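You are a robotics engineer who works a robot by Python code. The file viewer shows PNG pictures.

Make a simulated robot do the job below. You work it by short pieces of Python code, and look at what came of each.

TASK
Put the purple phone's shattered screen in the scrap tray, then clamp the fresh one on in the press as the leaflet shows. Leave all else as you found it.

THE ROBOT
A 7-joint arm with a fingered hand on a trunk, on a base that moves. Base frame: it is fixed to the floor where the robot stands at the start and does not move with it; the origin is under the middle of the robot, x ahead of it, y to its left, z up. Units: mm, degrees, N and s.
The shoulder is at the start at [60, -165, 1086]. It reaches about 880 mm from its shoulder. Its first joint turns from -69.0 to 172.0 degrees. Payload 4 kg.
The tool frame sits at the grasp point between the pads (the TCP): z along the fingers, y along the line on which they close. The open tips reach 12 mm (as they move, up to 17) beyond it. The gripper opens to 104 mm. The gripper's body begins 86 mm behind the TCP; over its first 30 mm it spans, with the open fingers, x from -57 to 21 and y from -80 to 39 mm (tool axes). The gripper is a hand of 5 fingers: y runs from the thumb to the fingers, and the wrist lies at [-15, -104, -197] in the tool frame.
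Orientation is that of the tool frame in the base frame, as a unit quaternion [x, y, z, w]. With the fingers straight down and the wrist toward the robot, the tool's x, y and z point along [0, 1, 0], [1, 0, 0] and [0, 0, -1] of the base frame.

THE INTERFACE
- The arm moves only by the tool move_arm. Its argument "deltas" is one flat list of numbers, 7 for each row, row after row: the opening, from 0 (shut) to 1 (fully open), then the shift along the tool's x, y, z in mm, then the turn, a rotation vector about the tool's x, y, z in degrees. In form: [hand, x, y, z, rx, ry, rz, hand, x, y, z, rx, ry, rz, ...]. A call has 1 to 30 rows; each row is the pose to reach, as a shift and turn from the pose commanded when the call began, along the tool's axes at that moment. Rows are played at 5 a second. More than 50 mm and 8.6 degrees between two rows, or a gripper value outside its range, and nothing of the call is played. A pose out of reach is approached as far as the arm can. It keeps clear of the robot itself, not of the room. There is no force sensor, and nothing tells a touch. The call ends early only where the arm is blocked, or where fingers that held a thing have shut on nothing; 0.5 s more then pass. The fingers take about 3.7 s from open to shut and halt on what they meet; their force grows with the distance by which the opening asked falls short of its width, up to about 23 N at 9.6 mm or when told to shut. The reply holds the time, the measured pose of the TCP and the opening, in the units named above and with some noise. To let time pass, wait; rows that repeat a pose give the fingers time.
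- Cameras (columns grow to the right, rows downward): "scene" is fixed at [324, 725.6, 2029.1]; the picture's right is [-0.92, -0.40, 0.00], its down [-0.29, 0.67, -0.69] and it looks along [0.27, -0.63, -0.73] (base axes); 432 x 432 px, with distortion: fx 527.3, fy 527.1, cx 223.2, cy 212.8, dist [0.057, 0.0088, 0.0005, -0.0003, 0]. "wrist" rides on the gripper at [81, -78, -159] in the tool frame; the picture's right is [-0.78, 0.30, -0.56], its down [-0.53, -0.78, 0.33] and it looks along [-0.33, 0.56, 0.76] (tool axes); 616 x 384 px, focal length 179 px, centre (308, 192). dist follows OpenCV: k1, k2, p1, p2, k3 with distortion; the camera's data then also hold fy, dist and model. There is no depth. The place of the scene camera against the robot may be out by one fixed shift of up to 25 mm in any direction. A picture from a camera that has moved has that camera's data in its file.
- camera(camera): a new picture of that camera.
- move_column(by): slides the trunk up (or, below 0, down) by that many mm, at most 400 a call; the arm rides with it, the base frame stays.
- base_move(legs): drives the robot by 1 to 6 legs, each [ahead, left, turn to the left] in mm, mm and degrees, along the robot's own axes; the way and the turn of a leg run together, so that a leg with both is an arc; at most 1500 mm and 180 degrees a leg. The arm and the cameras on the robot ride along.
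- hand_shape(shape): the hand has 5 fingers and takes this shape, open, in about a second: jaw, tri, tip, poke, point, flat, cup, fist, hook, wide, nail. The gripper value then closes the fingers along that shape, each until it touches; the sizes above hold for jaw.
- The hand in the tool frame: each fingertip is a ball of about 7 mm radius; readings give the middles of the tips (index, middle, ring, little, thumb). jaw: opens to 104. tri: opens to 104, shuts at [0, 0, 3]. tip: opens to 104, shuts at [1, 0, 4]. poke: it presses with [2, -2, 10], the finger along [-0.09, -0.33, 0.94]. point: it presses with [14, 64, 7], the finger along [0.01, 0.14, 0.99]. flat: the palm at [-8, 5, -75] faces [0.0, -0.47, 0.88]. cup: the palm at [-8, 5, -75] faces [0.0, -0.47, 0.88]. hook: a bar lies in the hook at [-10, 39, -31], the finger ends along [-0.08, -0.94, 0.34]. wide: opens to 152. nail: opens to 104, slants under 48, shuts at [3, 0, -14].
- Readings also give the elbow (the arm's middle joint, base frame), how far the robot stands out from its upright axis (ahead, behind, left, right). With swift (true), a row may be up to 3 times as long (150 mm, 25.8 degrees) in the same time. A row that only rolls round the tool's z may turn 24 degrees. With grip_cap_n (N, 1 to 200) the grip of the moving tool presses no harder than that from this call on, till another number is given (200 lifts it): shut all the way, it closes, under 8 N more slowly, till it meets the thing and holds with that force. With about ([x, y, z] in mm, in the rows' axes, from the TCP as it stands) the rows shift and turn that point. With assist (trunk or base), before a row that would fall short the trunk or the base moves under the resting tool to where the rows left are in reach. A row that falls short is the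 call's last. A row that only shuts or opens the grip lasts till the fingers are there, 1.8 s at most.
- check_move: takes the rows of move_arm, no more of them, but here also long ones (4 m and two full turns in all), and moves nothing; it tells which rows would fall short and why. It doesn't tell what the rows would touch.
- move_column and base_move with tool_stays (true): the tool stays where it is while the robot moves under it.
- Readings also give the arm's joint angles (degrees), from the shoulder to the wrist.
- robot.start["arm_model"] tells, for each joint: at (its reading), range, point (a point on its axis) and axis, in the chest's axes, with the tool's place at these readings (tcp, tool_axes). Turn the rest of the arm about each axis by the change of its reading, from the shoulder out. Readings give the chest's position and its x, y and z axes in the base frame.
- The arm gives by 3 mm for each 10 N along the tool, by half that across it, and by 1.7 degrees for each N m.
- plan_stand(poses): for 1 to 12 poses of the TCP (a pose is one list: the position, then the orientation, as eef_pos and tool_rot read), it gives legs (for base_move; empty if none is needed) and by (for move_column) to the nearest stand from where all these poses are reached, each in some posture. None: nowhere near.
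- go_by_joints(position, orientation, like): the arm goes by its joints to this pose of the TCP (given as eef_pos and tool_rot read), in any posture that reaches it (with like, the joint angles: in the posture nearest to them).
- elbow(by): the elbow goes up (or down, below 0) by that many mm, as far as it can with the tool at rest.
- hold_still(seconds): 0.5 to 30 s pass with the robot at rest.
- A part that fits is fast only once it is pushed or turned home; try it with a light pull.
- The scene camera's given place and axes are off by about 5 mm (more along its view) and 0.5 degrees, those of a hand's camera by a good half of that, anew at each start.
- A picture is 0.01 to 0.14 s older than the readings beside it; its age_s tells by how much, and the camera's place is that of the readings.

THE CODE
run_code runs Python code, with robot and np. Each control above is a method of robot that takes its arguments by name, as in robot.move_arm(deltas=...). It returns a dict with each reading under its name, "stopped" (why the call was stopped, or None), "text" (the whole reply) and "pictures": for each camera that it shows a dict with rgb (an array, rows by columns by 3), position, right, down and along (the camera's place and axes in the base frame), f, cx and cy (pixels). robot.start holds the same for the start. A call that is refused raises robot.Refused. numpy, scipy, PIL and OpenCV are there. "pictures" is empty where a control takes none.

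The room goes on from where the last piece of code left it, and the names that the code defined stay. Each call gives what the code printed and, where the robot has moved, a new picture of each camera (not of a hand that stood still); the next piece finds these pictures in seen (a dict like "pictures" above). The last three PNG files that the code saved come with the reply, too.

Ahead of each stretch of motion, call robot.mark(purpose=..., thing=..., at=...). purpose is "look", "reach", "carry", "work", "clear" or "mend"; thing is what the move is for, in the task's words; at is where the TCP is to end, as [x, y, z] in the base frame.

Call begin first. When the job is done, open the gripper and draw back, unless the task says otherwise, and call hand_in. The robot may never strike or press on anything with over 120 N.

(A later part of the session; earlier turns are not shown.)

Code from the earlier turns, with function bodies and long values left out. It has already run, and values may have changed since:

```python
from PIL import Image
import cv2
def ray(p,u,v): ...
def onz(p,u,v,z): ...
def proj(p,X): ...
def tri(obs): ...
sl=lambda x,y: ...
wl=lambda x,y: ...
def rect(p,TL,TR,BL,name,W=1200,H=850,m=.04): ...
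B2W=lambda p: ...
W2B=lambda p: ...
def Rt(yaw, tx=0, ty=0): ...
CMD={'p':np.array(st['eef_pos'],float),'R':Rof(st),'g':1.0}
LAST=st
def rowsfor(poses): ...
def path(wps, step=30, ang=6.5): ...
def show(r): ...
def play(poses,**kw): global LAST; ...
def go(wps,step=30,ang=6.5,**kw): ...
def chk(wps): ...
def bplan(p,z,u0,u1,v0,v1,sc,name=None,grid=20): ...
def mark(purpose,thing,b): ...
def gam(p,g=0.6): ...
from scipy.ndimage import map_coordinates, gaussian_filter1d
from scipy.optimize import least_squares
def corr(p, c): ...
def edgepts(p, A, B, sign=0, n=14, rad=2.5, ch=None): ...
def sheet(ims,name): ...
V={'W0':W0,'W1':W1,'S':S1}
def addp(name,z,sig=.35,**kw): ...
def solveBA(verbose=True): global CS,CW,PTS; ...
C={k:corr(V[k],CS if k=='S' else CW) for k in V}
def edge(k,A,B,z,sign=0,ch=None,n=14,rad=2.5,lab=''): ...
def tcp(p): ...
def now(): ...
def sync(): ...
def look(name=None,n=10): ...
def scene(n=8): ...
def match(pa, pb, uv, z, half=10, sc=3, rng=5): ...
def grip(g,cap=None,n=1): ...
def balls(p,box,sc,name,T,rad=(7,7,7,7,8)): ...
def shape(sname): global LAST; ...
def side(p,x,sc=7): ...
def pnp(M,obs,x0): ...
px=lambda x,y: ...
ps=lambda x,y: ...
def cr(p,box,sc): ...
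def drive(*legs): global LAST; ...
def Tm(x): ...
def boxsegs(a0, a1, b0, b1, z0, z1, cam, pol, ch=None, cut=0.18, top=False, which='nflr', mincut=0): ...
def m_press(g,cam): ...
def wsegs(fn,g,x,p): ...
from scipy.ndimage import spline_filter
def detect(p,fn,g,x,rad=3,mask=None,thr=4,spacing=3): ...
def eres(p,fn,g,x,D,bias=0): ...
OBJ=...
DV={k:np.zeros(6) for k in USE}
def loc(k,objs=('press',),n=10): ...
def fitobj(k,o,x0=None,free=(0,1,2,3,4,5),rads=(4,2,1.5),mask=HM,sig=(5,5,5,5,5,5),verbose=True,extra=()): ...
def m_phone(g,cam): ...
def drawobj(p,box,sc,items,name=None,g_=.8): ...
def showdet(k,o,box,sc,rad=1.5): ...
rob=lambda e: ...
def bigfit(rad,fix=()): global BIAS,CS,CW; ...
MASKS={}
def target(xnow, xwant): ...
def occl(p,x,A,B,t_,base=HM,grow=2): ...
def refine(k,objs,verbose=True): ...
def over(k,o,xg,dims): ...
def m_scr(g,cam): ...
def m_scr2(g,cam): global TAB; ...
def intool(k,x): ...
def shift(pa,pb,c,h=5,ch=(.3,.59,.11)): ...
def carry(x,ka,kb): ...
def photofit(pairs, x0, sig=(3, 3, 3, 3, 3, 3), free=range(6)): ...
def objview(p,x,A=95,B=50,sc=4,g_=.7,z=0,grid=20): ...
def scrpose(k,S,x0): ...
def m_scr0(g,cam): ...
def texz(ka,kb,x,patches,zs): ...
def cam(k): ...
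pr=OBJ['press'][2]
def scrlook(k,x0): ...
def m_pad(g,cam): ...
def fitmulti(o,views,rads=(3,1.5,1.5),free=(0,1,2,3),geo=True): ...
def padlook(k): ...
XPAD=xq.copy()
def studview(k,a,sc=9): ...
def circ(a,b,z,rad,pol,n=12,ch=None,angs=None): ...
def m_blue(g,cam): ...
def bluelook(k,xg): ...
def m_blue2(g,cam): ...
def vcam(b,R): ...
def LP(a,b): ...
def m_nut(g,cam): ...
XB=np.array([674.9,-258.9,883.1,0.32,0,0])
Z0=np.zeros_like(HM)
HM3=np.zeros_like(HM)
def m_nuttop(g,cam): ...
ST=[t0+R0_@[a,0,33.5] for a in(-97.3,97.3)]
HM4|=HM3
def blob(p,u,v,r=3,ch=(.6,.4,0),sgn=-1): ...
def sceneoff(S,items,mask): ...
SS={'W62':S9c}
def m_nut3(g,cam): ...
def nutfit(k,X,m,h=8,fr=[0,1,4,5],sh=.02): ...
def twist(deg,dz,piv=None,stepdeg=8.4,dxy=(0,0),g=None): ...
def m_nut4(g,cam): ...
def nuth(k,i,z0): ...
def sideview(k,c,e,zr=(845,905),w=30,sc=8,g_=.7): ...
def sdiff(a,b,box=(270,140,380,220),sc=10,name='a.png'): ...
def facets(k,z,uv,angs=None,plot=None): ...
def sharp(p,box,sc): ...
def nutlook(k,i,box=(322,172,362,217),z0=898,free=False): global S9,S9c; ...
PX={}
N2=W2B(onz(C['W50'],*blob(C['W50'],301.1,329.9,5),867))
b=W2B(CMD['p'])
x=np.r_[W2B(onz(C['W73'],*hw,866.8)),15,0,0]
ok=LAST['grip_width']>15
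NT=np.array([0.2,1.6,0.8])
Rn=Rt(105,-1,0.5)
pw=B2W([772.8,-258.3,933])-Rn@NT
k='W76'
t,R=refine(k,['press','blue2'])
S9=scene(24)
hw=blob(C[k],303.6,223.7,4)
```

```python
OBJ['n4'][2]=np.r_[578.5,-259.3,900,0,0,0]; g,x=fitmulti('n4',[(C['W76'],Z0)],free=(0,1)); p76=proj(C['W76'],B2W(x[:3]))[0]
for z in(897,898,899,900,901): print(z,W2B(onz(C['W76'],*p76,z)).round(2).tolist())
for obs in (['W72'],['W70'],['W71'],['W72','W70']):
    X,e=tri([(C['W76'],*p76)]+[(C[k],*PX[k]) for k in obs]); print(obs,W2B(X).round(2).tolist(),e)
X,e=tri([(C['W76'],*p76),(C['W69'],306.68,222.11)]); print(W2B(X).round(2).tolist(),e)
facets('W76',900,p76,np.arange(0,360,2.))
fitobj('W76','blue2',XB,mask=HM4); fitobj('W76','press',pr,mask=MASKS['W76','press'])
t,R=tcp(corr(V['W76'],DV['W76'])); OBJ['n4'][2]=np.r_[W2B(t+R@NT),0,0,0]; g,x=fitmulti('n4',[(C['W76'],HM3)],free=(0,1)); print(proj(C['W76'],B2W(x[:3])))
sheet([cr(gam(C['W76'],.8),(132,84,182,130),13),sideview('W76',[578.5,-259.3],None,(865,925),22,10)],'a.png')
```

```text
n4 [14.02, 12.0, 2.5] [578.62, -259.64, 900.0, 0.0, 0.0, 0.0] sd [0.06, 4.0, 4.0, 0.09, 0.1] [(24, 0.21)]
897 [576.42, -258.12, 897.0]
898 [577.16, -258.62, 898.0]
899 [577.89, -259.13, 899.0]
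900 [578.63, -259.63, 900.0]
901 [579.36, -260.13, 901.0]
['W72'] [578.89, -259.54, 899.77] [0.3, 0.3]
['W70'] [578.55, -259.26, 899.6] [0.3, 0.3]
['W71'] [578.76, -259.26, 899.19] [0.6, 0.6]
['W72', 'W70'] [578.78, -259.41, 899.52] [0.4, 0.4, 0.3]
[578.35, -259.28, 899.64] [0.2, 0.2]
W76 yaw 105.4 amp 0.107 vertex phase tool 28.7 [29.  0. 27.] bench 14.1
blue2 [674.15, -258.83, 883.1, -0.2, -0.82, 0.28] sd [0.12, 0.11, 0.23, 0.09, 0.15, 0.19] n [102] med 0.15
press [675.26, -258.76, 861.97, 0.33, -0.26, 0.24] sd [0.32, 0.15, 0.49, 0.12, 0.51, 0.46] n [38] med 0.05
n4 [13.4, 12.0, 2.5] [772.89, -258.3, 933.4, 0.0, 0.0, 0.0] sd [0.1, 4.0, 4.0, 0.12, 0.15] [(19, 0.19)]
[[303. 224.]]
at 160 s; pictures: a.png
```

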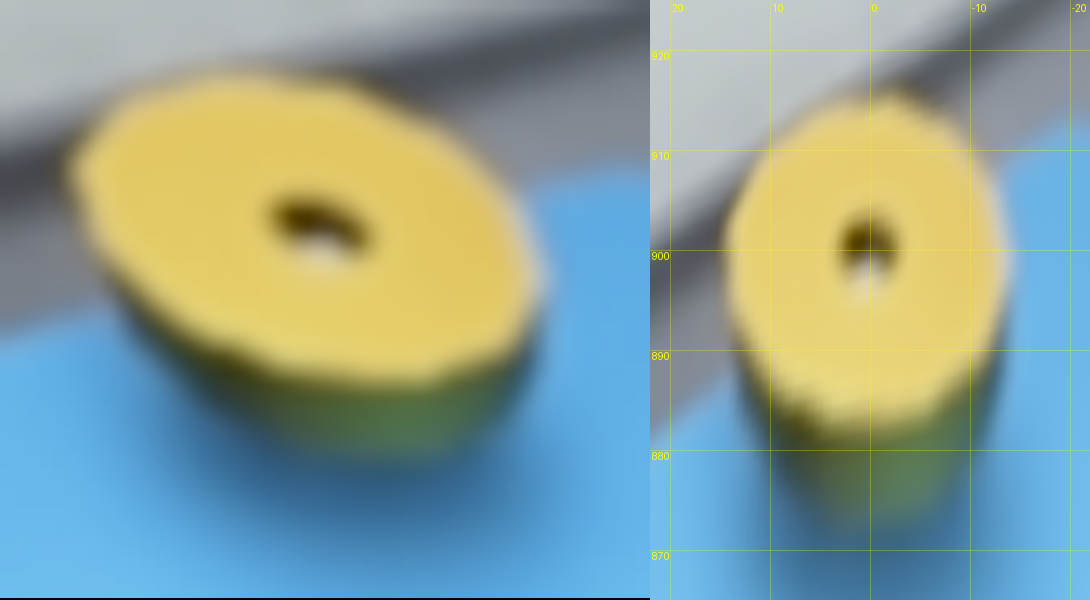

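```python
ST[0]=np.array([578.6,-259.35,896.])
b=W2B(CMD['p'])+[-0.3,-0.3,0]
go([(B2W([b[0],b[1],915]),None,0.0,9.5),(B2W([b[0],b[1],905.5]),None,0.0,2.4)])
FB=(278,140,323,185)
nutlook('W77',1,FB)
```

```text
t 161.4 stopped None | bench [ 773.4 -259.4  905.4] cmd [ 773.1 -260.1  905.5] roterr [ 0.1  0.2 -0.2] grip 21.5
  joints [73.8, 53.0, -50.9, 51.5, 104.4, -102.6, -83.2] elbow [319.1, -562.5, 1038.0] trunk [-582.0, 328.0] base [55.9, -132.8, -0.9]
  tips [[9.0, 15.6, 3.5], [-8.5, 15.1, 3.5], [-24.7, -4.6, -65.3], [-36.9, -5.8, -69.8], [1.1, -18.7, 2.5]]
tcp(cam) [ 773.2 -259.   906.5] err [0.1 1.1 1. ] rot [0.06, 0.21, -0.1]
W77 dv [-0.3, 0.94, -0.07, 0.18, -0.07, -0.04] [('press', 39, 0.23), ('blue2', 99, 0.25)] 
  TCP [773.09, -259.4, 906.08] err [-0.03, 0.71, 0.58] rot [-0.03, 0.3, -0.26]
n4 [13.44, 12.0, 2.5] [772.21, -258.43, 905.31, 0.0, 0.0, 0.0] sd [0.09, 4.0, 4.0, 0.11, 0.14] [(19, 0.14)]
px [303.11, 223.88] on stud axis [772.35, -258.16, 904.86] stud [772.52, -258.24, 896.05]
W77 yaw 105.4 amp 0.06 vertex phase tool 14.1 [15. 21. 12.] bench 29.5
at 161 s; pictures: scene, wrist, a.png, b.png
```

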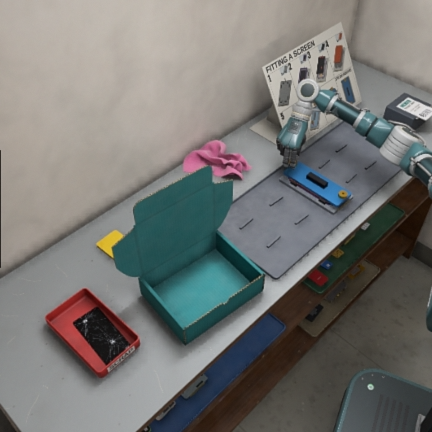

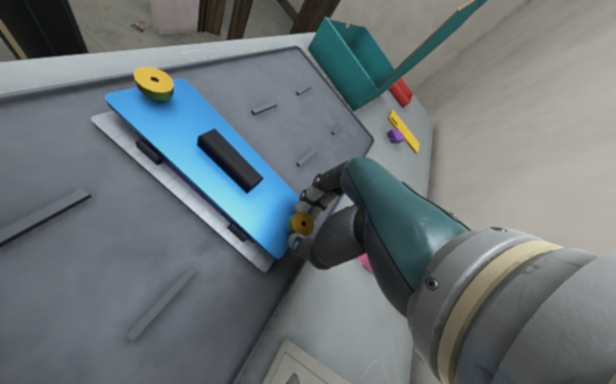

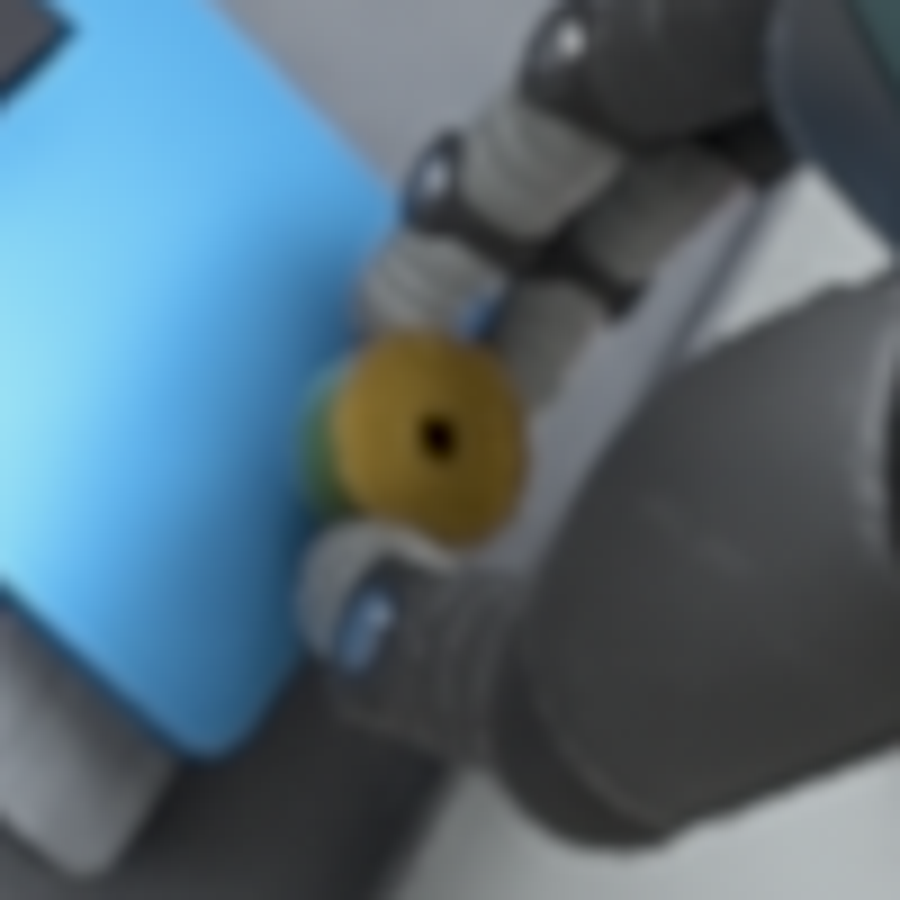

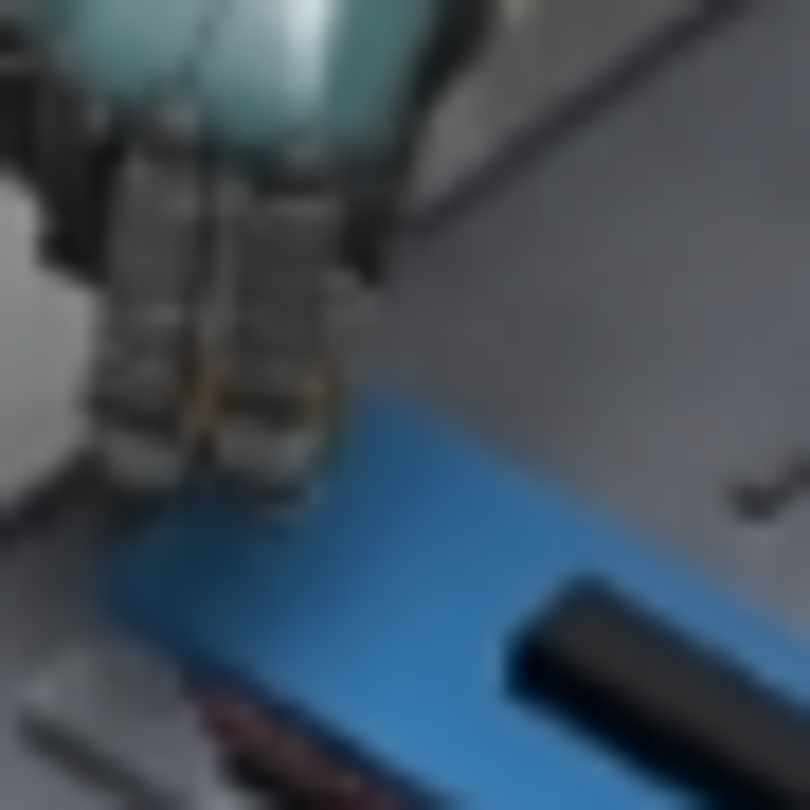

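```python
mark('work','second nut',[773,-260,897])
b=W2B(CMD['p'])
go([(B2W([b[0],b[1],895.0]),None,0.0,2.7)],grip_cap_n=18)
nutlook('W78',1,FB)
def othernut(k,i):
    OBJ['n4'][2]=np.r_[ST[i][:2],899.5,0,0,0]; g,x=fitmulti('n4',[(C[k],Z0)],free=(0,1)); uv=proj(C[k],B2W(x[:3]))[0]
    o,d=ray(C[k],*uv); s_=(B2W(ST[i])-o)[:2]@d[:2]/(d[:2]@d[:2]); print('  nut',i,'on axis',W2B(o+s_*d).round(2).tolist()); facets(k,x[2],uv,np.arange(0,360,2.)); return uv
othernut('W77',0); othernut('W78',0)
sheet([sharp(C[k],(282,201,327,246),14) for k in('W77','W78')],'c.png')
```

```text
t 162.6 stopped None | bench [ 773.3 -259.2  899.5] cmd [ 773.1 -260.1  895. ] roterr [-0.1  0.  -0.2] grip 18.9
  joints [73.0, 52.8, -50.7, 50.9, 104.4, -102.0, -84.0] elbow [322.0, -561.2, 1036.0] trunk [-582.0, 328.0] base [55.9, -132.8, -0.9]
  tips [[9.5, 15.9, 4.0], [-9.6, 15.0, 3.9], [-24.6, -4.2, -66.0], [-36.9, -5.8, -69.8], [2.3, -17.8, 2.1]]
tcp(cam) [ 773.3 -258.1  900. ] err [0.2 2.  5. ] rot [-0.15, 0.01, -0.08]
W78 dv [-0.53, 1.46, -0.55, 0.18, -0.11, -0.01] [('press', 40, 0.25), ('blue2', 99, 0.24)] 
  TCP [773.27, -259.32, 899.52] err [0.15, 0.78, 4.52] rot [-0.23, 0.15, -0.22]
n4 [13.48, 12.0, 2.5] [772.21, -257.0, 898.76, 0.0, 0.0, 0.0] sd [0.08, 4.0, 4.0, 0.1, 0.13] [(20, 0.17)]
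px [303.64, 222.87] on stud axis [771.77, -257.86, 900.12] stud [772.52, -258.24, 896.05]
W78 yaw 105.4 amp 0.077 vertex phase tool 11.9 [13.  9. 12.] bench 27.2
n4 [13.9, 12.0, 2.5] [578.1, -259.35, 899.5, 0.0, 0.0, 0.0] sd [0.06, 4.0, 4.0, 0.08, 0.09] [(24, 0.2)]
  nut 0 on axis [578.44, -259.58, 899.87]
W77 yaw 105.4 amp 0.146 vertex phase tool 0.7 [ 3.  2. 29.] bench 16.1
n4 [13.88, 12.0, 2.5] [577.95, -259.26, 899.5, 0.0, 0.0, 0.0] sd [0.05, 4.0, 4.0, 0.07, 0.09] [(24, 0.2)]
  nut 0 on axis [578.42, -259.61, 900.04]
W78 yaw 105.4 amp 0.16 vertex phase tool 29.7 [ 3. 29. 28.] bench 15.1
at 163 s; pictures: scene, wrist, a.png, b.png, c.png
```

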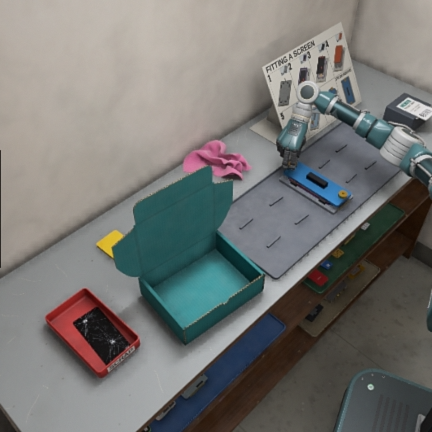

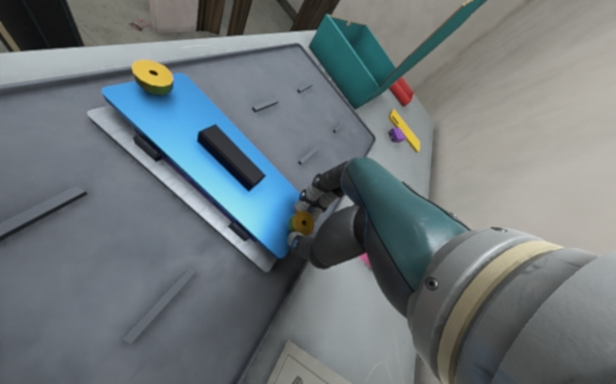

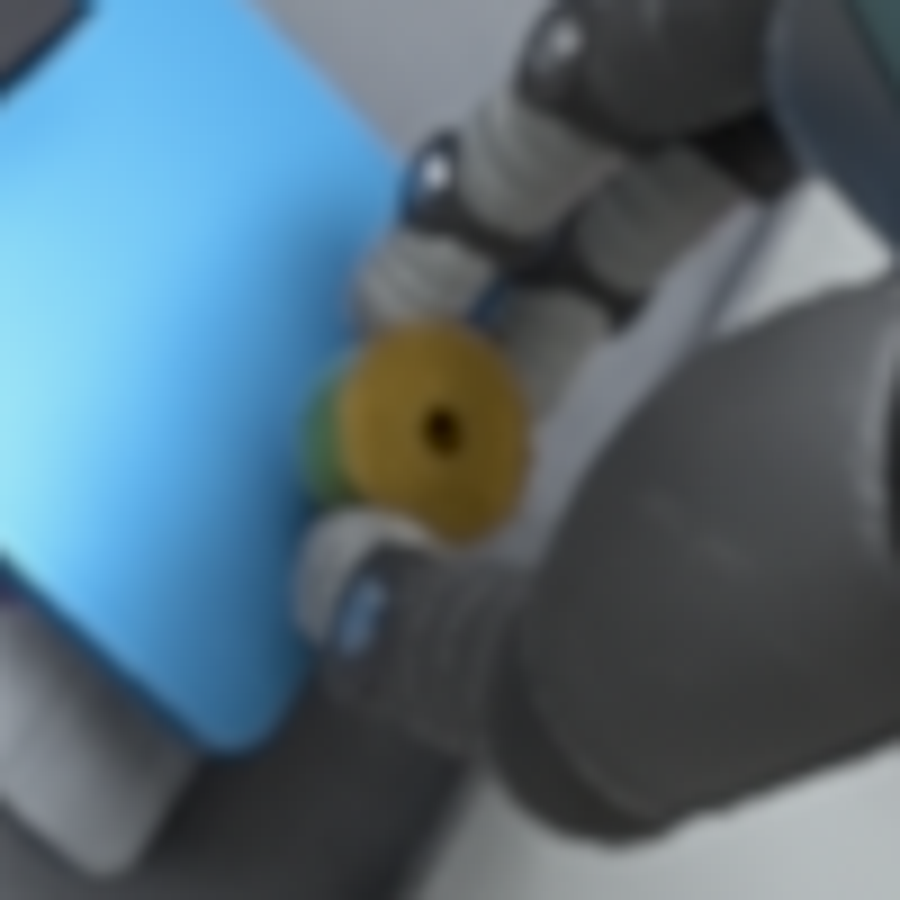

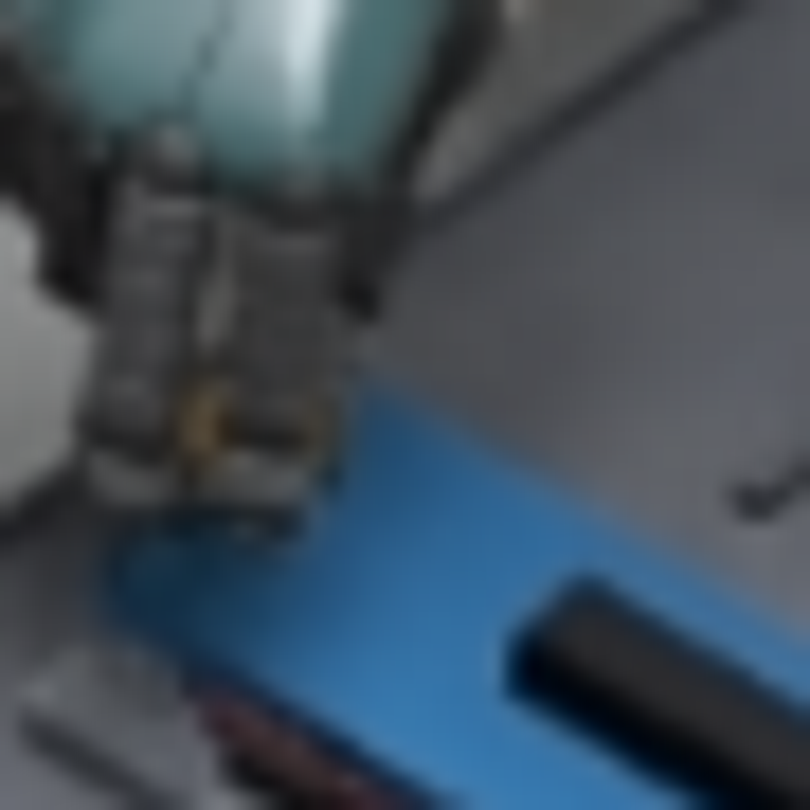

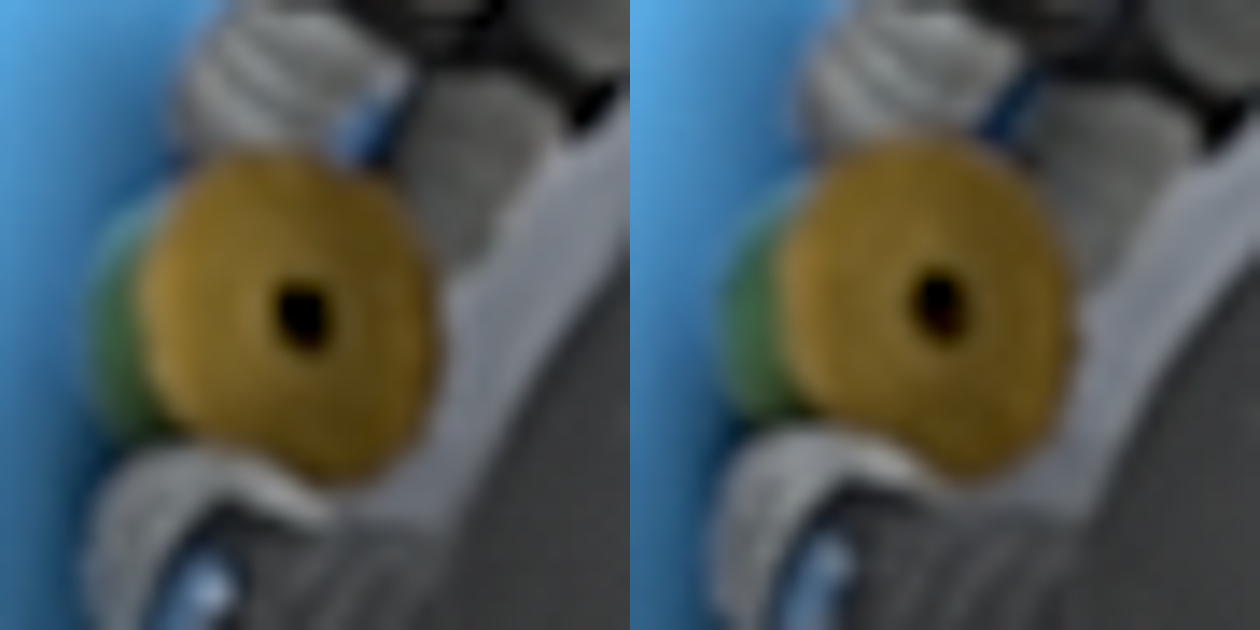

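```python
b=W2B(CMD['p'])
go([(B2W([b[0],b[1],903.5]),None,0.0,2.9)])
nutlook('W79',1,FB); othernut('W79',0)
sheet([sharp(C[k],(282,201,327,246),14) for k in('W78','W79')],'c.png')
```

```text
t 163.6 stopped None | bench [ 771.8 -259.8  901.4] cmd [ 773.1 -260.1  903.5] roterr [ 0.1  0.4 -0.3] grip 18.6
  joints [73.2, 53.0, -50.6, 51.4, 104.2, -102.4, -83.5] elbow [319.5, -562.2, 1037.0] trunk [-582.0, 328.0] base [55.9, -132.8, -0.9]
  tips [[9.5, 15.9, 4.0], [-9.6, 15.0, 3.9], [-24.6, -4.2, -66.0], [-36.9, -5.8, -69.8], [1.7, -18.2, 2.5]]
tcp(cam) [ 773.2 -260.5  901. ] err [ 0.1 -0.4 -2.5] rot [0.08, 0.37, -0.11]
W79 dv [0.73, 0.27, 0.38, 0.22, -0.06, -0.04] [('press', 42, 0.23), ('blue2', 99, 0.24)] 
  TCP [773.33, -259.62, 901.03] err [0.21, 0.49, -2.47] rot [-0.04, 0.46, -0.28]
n4 [13.28, 12.0, 2.5] [771.8, -258.19, 900.27, 0.0, 0.0, 0.0] sd [0.09, 4.0, 4.0, 0.11, 0.14] [(19, 0.19)]
px [302.91, 223.16] on stud axis [771.92, -257.94, 899.83] stud [772.52, -258.24, 896.05]
W79 yaw 105.4 amp 0.06 vertex phase tool 12.2 [15.  7. 12.] bench 27.6
n4 [13.91, 12.0, 2.5] [577.99, -259.24, 899.5, 0.0, 0.0, 0.0] sd [0.05, 4.0, 4.0, 0.07, 0.09] [(24, 0.2)]
  nut 0 on axis [578.45, -259.57, 900.03]
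W79 yaw 105.4 amp 0.176 vertex phase tool 29.8 [ 3. 29. 29.] bench 15.2
at 164 s; pictures: scene, wrist, a.png, b.png, c.png
```

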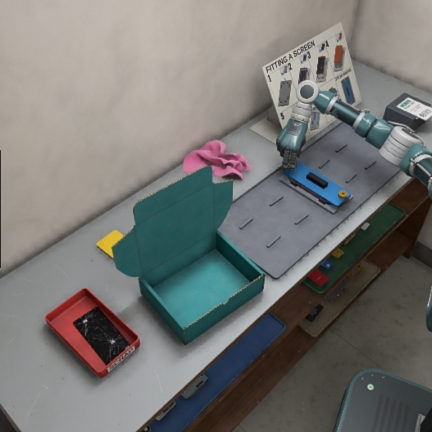

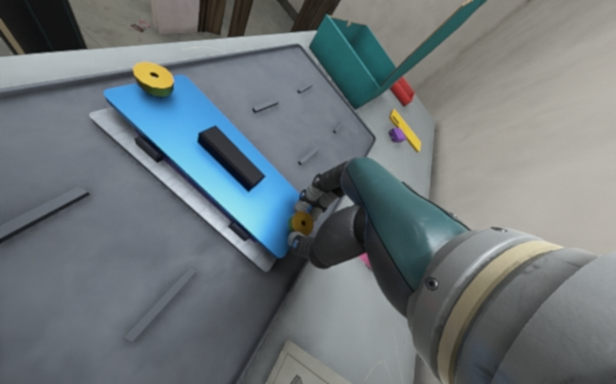

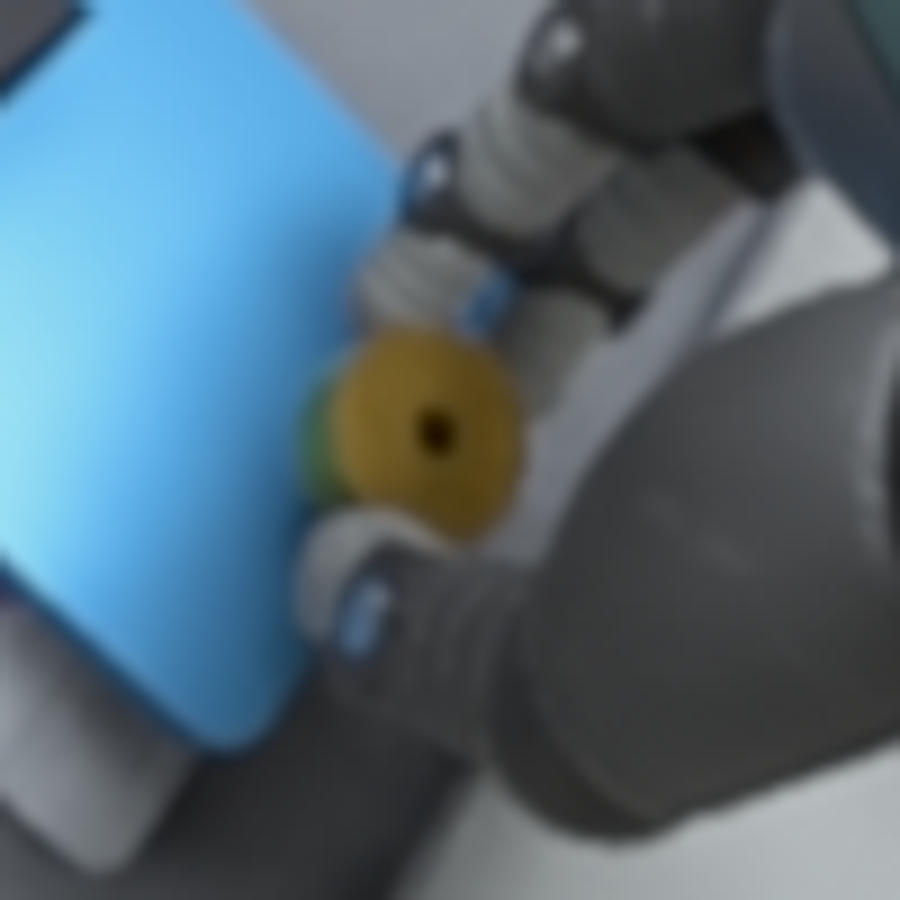

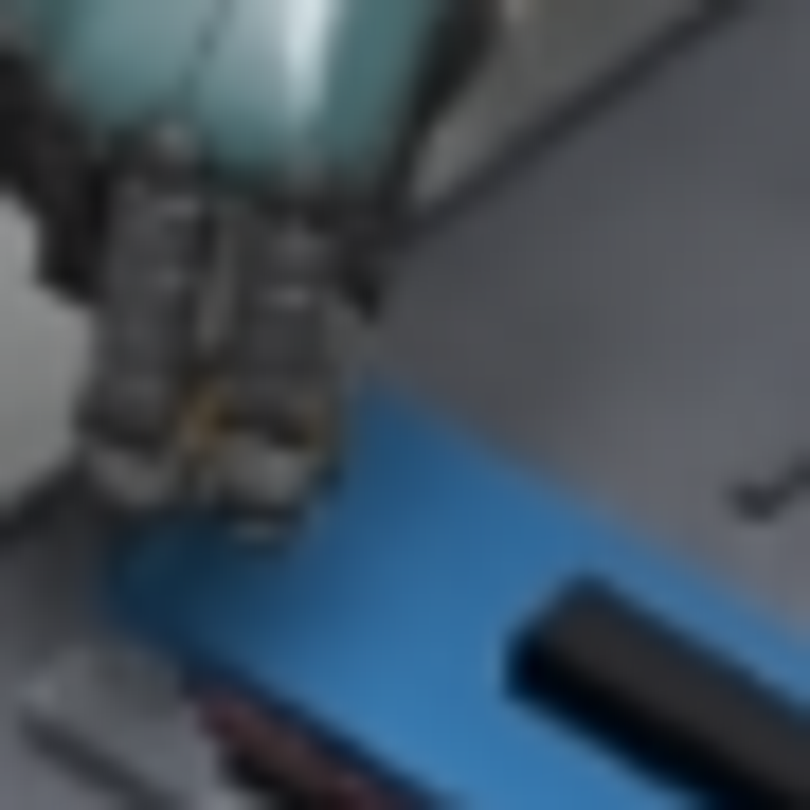

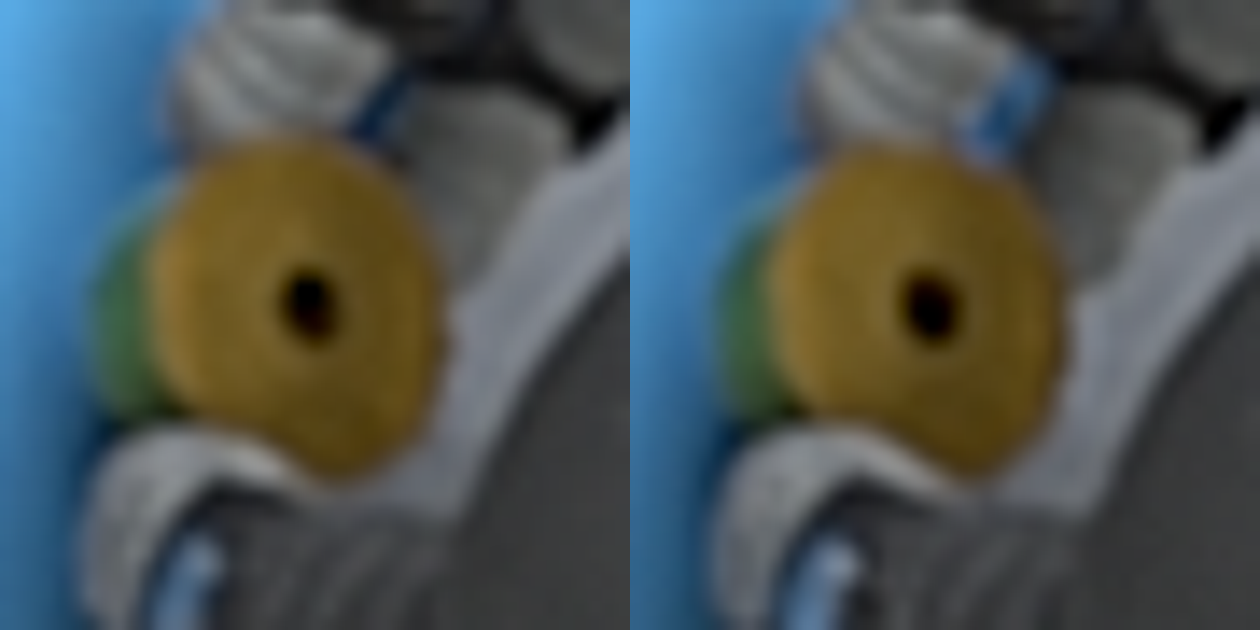

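```python
def shift2(ka,kb,mask,ch=None):
    ii,jj=np.nonzero(mask); chs=[(1,0,0),(0,1,0),(0,0,1)] if ch is None else [ch]
    def prep(k):
        f=C[k]['f32']
        if ch is not None: f=f/(f.sum(2,keepdims=True)+10)*300
        return [spline_filter(f@np.array(c,float)) for c in chs]
    A,B_=prep(ka),prep(kb)
    def f(d):
        I=np.concatenate([map_coordinates(c,[ii-d[1]/2,jj-d[0]/2],prefilter=False) for c in A]); J=np.concatenate([map_coordinates(c,[ii+d[1]/2,jj+d[0]/2],prefilter=False) for c in B_])
        return ((I-I.mean())/I.std()-(J-J.mean())/J.std())/.08
    return least_squares(f,[.01,.01],loss='soft_l1').x
def disc(u,v,r,r0=0):
    jj,ii=np.meshgrid(np.arange(616)+.5,np.arange(384)+.5); d=np.hypot(jj-u,ii-v); return (d<r)&(d>=r0)
mn=disc(305,222.6,17,6)&(cv2.dilate(HM3,np.ones((3,3),np.uint8))==0)
for kb in ('W67','W68','W71','W72'):
    n=shift2('W66',kb,mn,(1.,-.3,-.7)); a=shift2('W66',kb,disc(279,271,9)); h=shift2('W66',kb,disc(250,192,14)); g=shift2('W66',kb,disc(244,244,16))
    print(kb,'nut',n.round(2).tolist(),'presscorner',a.round(2).tolist(),'handle',h.round(2).tolist(),'guide',g.round(2).tolist(),'nut-handle',(n-h).round(2).tolist(),'nut-corner',(n-a).round(2).tolist())
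print('1 mm down =',(proj(C['W66'],B2W([578.6,-259.3,898.6]))-proj(C['W66'],B2W([578.6,-259.3,899.6]))).round(2).tolist())
ims=[]
for k in('W58','W59','W70'):
    rect(C[k],LP(.49,.55),LP(.77,.55),LP(.49,.97),'t.png',W=466,H=500,m=0); ims.append(Image.open('t.png').copy())
sheet(ims,'a.png')
```

```text
W67 nut [-1.27, 0.33] presscorner [-1.29, -0.08] handle [-1.19, 0.35] guide [-1.16, 0.13] nut-handle [-0.07, -0.03] nut-corner [0.02, 0.4]
W68 nut [-1.57, 0.74] presscorner [-1.67, 0.12] handle [-1.35, 0.83] guide [-1.37, 0.44] nut-handle [-0.21, -0.1] nut-corner [0.1, 0.62]
W71 nut [0.22, 0.21] presscorner [0.24, 0.08] handle [0.78, -0.19] guide [0.61, -0.19] nut-handle [-0.56, 0.4] nut-corner [-0.02, 0.13]
W72 nut [2.69, -0.89] presscorner [2.52, -1.72] handle [3.45, -0.9] guide [3.19, -1.41] nut-handle [-0.76, 0.01] nut-corner [0.17, 0.83]
1 mm down = [[-0.51, 0.22]]
at 164 s; pictures: t.png, a.png
```

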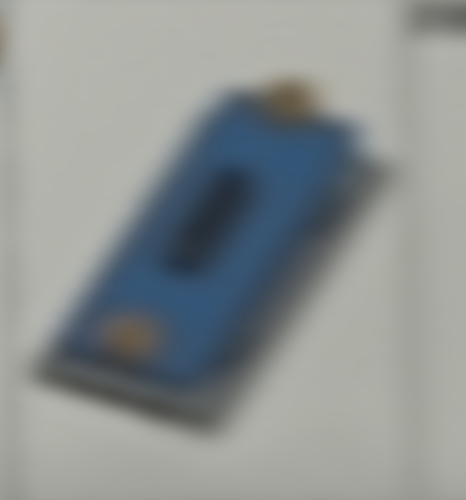

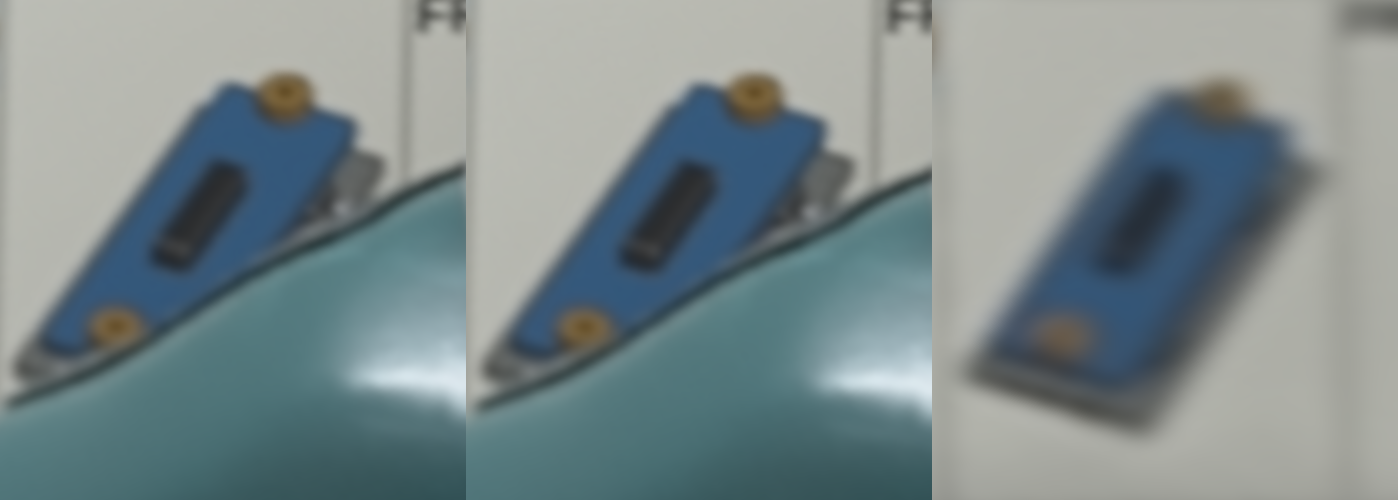

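```python
b=W2B(CMD['p'])
mark('work','second nut',[773,-260,897])
go([(B2W([b[0],b[1],890.5]),None,0.0,2.6)],grip_cap_n=23)
nutlook('W80',1,FB); othernut('W80',0)
sheet([sharp(C[k],(282,201,327,246),14) for k in('W78','W80')],'c.png')
```

```text
t 165.0 stopped None | bench [ 772.8 -259.6  898.7] cmd [ 773.1 -260.1  890.5] roterr [-0.2 -0.2 -0.1] grip 18.2
  joints [72.6, 52.8, -50.3, 50.8, 104.1, -101.8, -84.2] elbow [320.2, -562.8, 1033.0] trunk [-582.0, 328.0] base [55.9, -132.8, -0.9]
  tips [[9.6, 15.2, 3.7], [-7.5, 15.4, 3.6], [-24.6, -4.2, -66.0], [-36.9, -5.8, -69.8], [-0.4, -18.1, 2.2]]
tcp(cam) [ 771.6 -258.2  898.8] err [-1.5  1.9  8.3] rot [-0.27, -0.11, -0.06]
W80 dv [0.24, 2.46, 0.42, 0.14, -0.07, -0.04] [('press', 40, 0.24), ('blue2', 99, 0.23)] 
  TCP [773.17, -259.03, 897.76] err [0.06, 1.07, 7.26] rot [-0.33, -0.03, -0.19]
n4 [13.56, 12.0, 2.5] [773.22, -256.14, 897.0, 0.0, 0.0, 0.0] sd [0.09, 4.0, 4.0, 0.12, 0.15] [(19, 0.22)]
px [304.59, 223.2] on stud axis [772.2, -258.08, 900.03] stud [772.52, -258.24, 896.05]
W80 yaw 105.3 amp 0.073 vertex phase tool 18.4 [17. 25. 18.] bench 3.8
n4 [13.9, 12.0, 2.5] [577.95, -259.25, 899.5, 0.0, 0.0, 0.0] sd [0.06, 4.0, 4.0, 0.07, 0.09] [(24, 0.22)]
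  nut 0 on axis [578.43, -259.59, 900.05]
W80 yaw 105.3 amp 0.152 vertex phase tool 0.9 [ 3.  2. 28.] bench 16.3
at 165 s; pictures: scene, wrist, a.png, b.png, c.png
```

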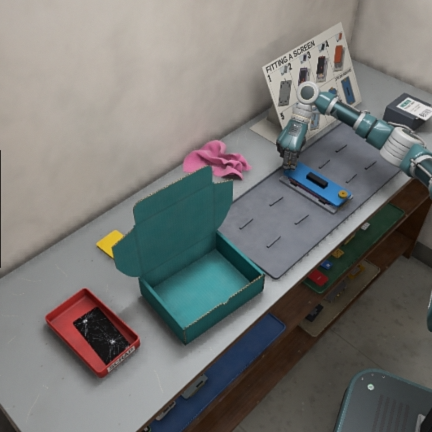

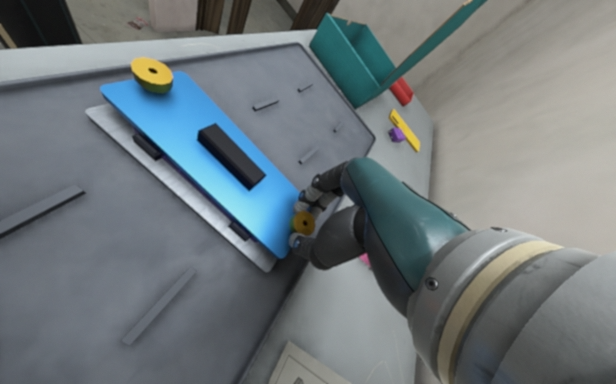

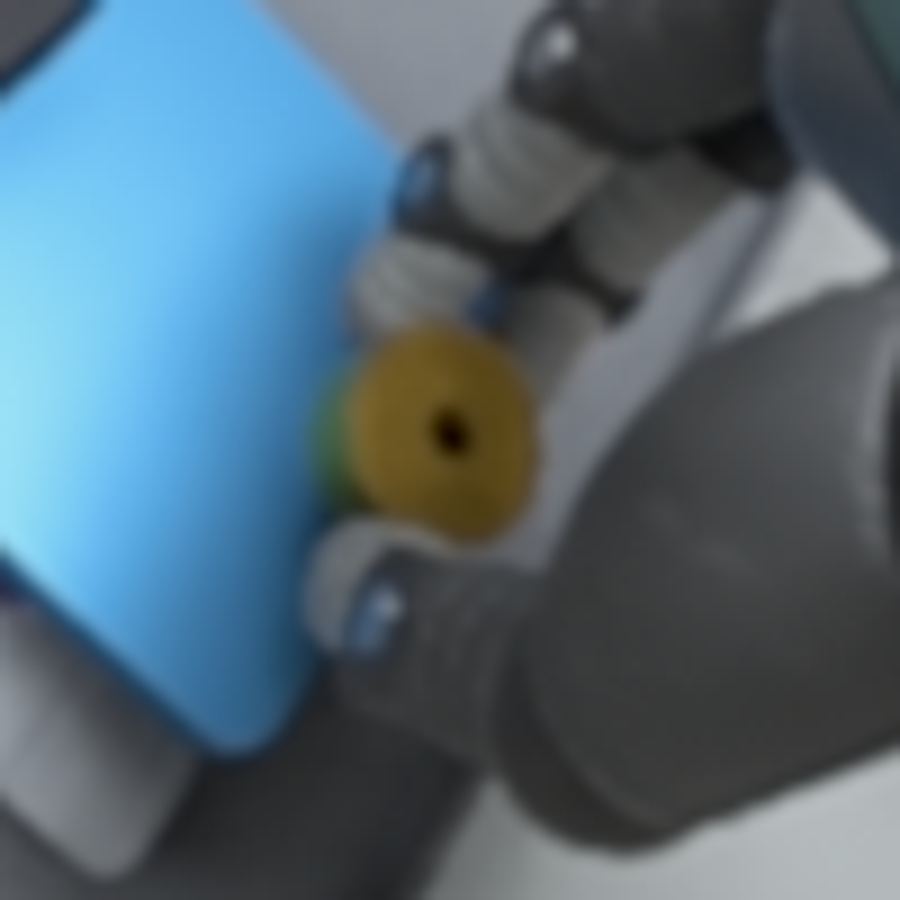

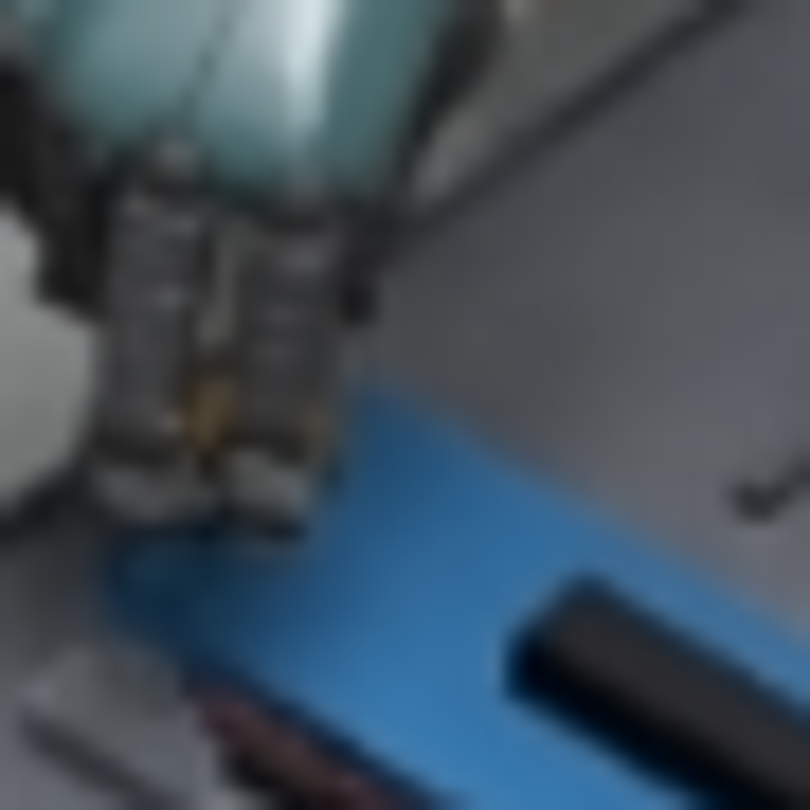

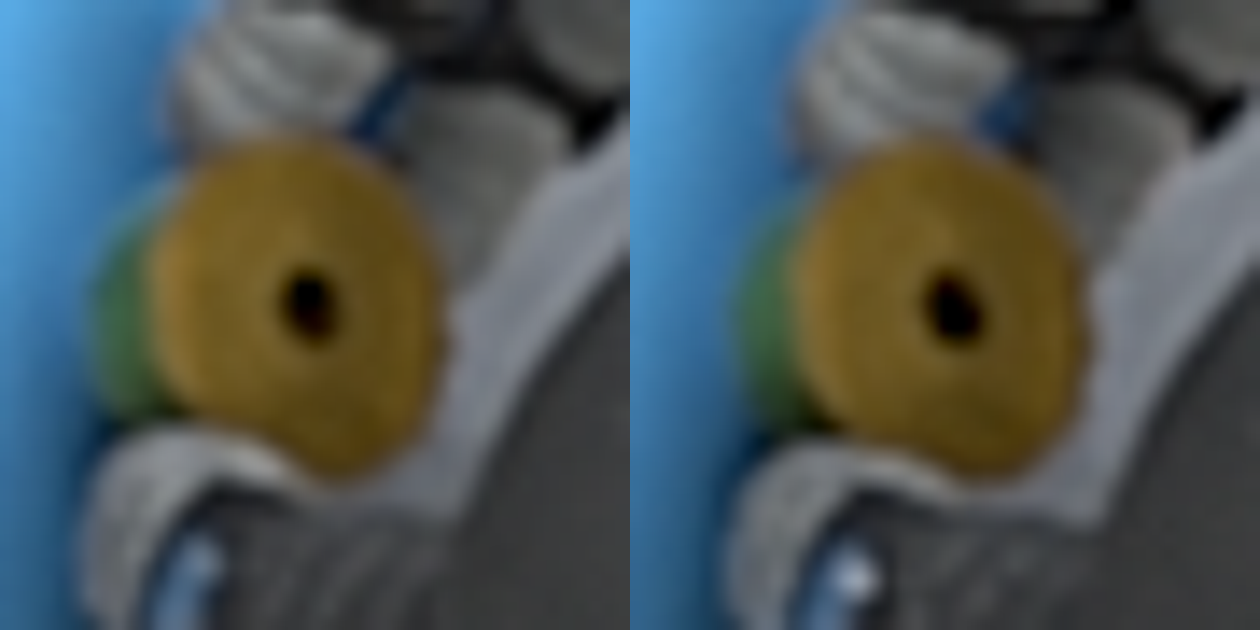

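```python
NT=np.array([0.3,1.2,-1.5]); b=W2B(CMD['p'])
save=dict(CMD); first=[(B2W([b[0],b[1],895.5]),CMD['R'],0.0)]; CMD['p']=first[0][0]; P_=first+twist(210,-0.6); CMD.update(save)
r=robot.check_move(deltas=rowsfor(P_)); print(r['text'].split('\n')[0])
if r['text'].startswith('every'):
    play(P_,grip_cap_n=18); nutlook('W81',1,FB)
    sheet([sharp(C[k],(282,201,327,246),14) for k in('W80','W81')],'c.png')
```

```text
would fall short: row 23, 24, 25, 26 (row 23: joint 3, 5, 6 at its end (1 is at the shoulder); short by 2.0 mm and 132.0 degrees; another posture of the arm reaches the last pose; with assist the robot looks for a place from which the rows are in reach)
at 165 s; pictures: scene, wrist
```

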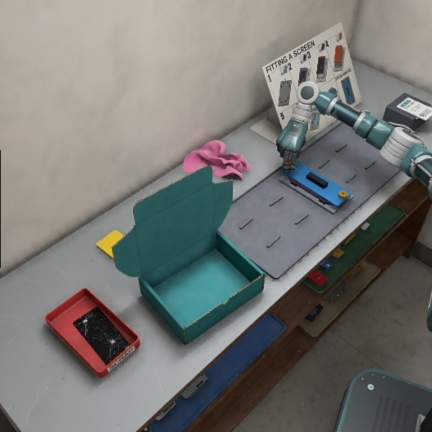

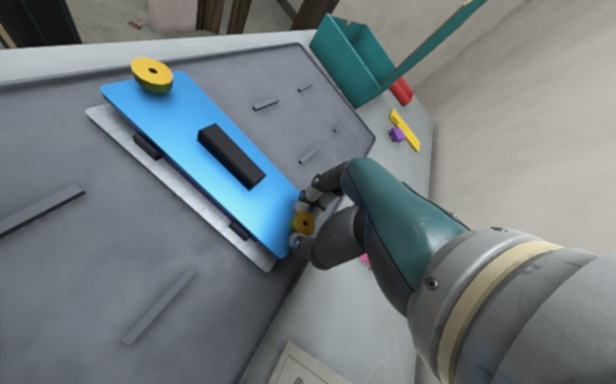

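```python
print(LAST['text'])
for d,sd in ((150,8.4),(165,8.4),(180,8.4),(180,15),(210,15)):
    save=dict(CMD); CMD['p']=first[0][0]; P_=first+twist(d,-0.6,stepdeg=sd); CMD.update(save)
    r=robot.check_move(deltas=rowsfor(P_)); print(d,sd,r['text'].split('\n')[0])
print({k:v for k,v in r.items() if k!='pictures'})
```

```text
time: 165.0
eef_pos: [624.8, -523.7, 898.7]
tool_rot: [0.055, 0.998, 0.011, -0.002]
grip_width: 18.2
shape: tri
fingertips: [[9.6, 15.2, 3.7], [-7.5, 15.4, 3.6], [-24.6, -4.2, -66.0], [-36.9, -5.8, -69.8], [-0.4, -18.1, 2.2]]
joint angles: [72.6, 52.8, -50.3, 50.8, 104.1, -101.8, -84.2]
elbow: [320.2, -562.8, 1033.0]
joints allow a turn about the tool's z of: [260.0, -30.0]
trunk travel left (down, up): [-582.0, 328.0]
robot x, y, heading: [55.9, -132.8, -0.9]
stands out: [640.0, 240.0, 240.0, 546.0]
chest position: [55.6, -134.6, 1085.9]
chest axes: [[0.9999, -0.0134, -0.0008], [0.0134, 0.9999, 0.0026], [0.0008, -0.0026, 1.0]]
150 8.4 every row is in reach
165 8.4 every row is in reach
180 8.4 every row is in reach
180 15 every row is in reach
210 15 would fall short: row 14, 15 (row 14: joint 3, 5, 6 at its end (1 is at the shoulder); short by 3.0 mm and 120.0 degrees; another posture of the arm reaches the last pose; with assist the robot looks for a place from which the rows are in reach)
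{'stopped': None, 'text': 'would fall short: row 14, 15 (row 14: joint 3, 5, 6 at its end (1 is at the shoulder); short by 3.0 mm and 120.0 degrees; another posture of the arm reaches the last pose; with assist the robot looks for a place from which the rows are in reach)\nfingertips at the last pose, as now bent (base frame): [[624.0, -539.0, 891.0], [610.0, -529.0, 891.0], [608.0, -502.0, 961.0], [599.0, -493.0, 965.0], [636.0, -507.0, 893.0]]', 'would fall short': 'row 14, 15 (row 14: joint 3, 5, 6 at its end (1 is at the shoulder); short by 3.0 mm and 120.0 degrees; another posture of the arm reaches the last pose; with assist the robot looks for a place from which the rows are in reach)', 'fingertips at the last pose, as now bent (base frame)': [[624.0, -539.0, 891.0], [610.0, -529.0, 891.0], [608.0, -502.0, 961.0], [599.0, -493.0, 965.0], [636.0, -507.0, 893.0]]}
at 165 s; pictures: scene, wrist
```

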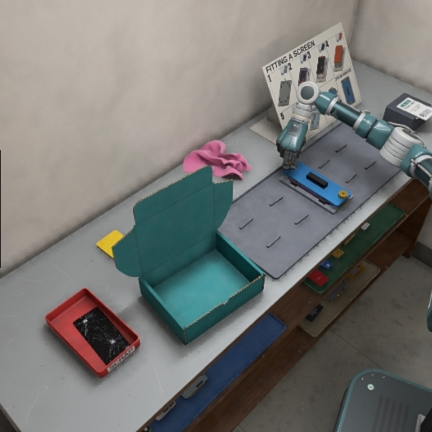

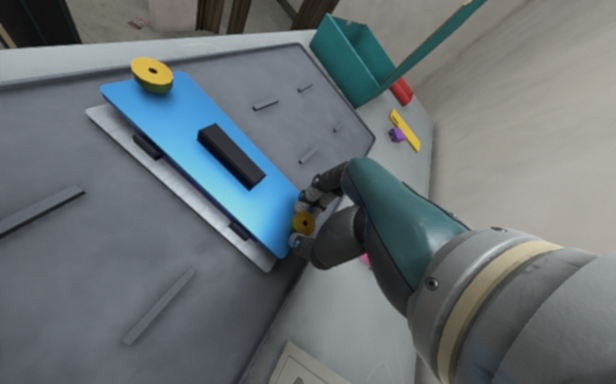

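```python
save=dict(CMD); CMD['p']=first[0][0]; P_=first+twist(150,-0.5); CMD.update(save)
play(P_,grip_cap_n=18); nutlook('W81',1,FB)
sheet([sharp(C[k],(282,201,327,246),14) for k in('W80','W81')],'c.png')
for d in (30,60,75):
    r=robot.check_move(deltas=rowsfor(twist(d,-0.2))); print(d,r['text'].split('\n')[0])
```

```text
t 169.3 stopped None | bench [ 769.8 -259.8  898.8] cmd [ 771.5 -258.4  895. ] roterr [-0.3  0.   0.2] grip 18.4
  joints [67.5, 58.3, -57.9, 96.9, 39.8, -106.3, 89.3] elbow [289.8, -581.3, 1022.4] trunk [-582.0, 328.0] base [55.9, -132.8, -0.9]
  tips [[9.1, 15.6, 4.2], [-9.6, 14.8, 4.2], [-24.6, -4.2, -66.0], [-36.9, -5.8, -69.8], [-0.1, -19.0, 2.2]]
tcp(cam) [ 772.2 -259.   897.9] err [ 0.7 -0.6  2.9] rot [-0.41, 0.26, 0.18]
W81 dv [-1.49, 0.75, -0.62, -0.02, 0.04, -0.09] [('press', 21, 0.06), ('blue2', 79, 0.15)] 
  TCP [771.82, -257.48, 897.35] err [0.31, 0.94, 2.35] rot [-0.39, 0.18, 0.14]
n4 [13.47, 12.0, 2.5] [772.51, -258.94, 898.88, 0.0, 0.0, 0.0] sd [0.08, 4.0, 4.0, 0.12, 0.12] [(19, 0.09)]
px [305.21, 223.61] on stud axis [772.51, -258.24, 899.83] stud [772.52, -258.24, 896.05]
W81 yaw -45.0 amp 0.049 vertex phase tool 15.9 [13. 19. 24.] bench 0.9
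30 every row is in reach
60 every row is in reach
75 every row is in reach
at 169 s; pictures: scene, wrist, a.png, b.png, c.png
```

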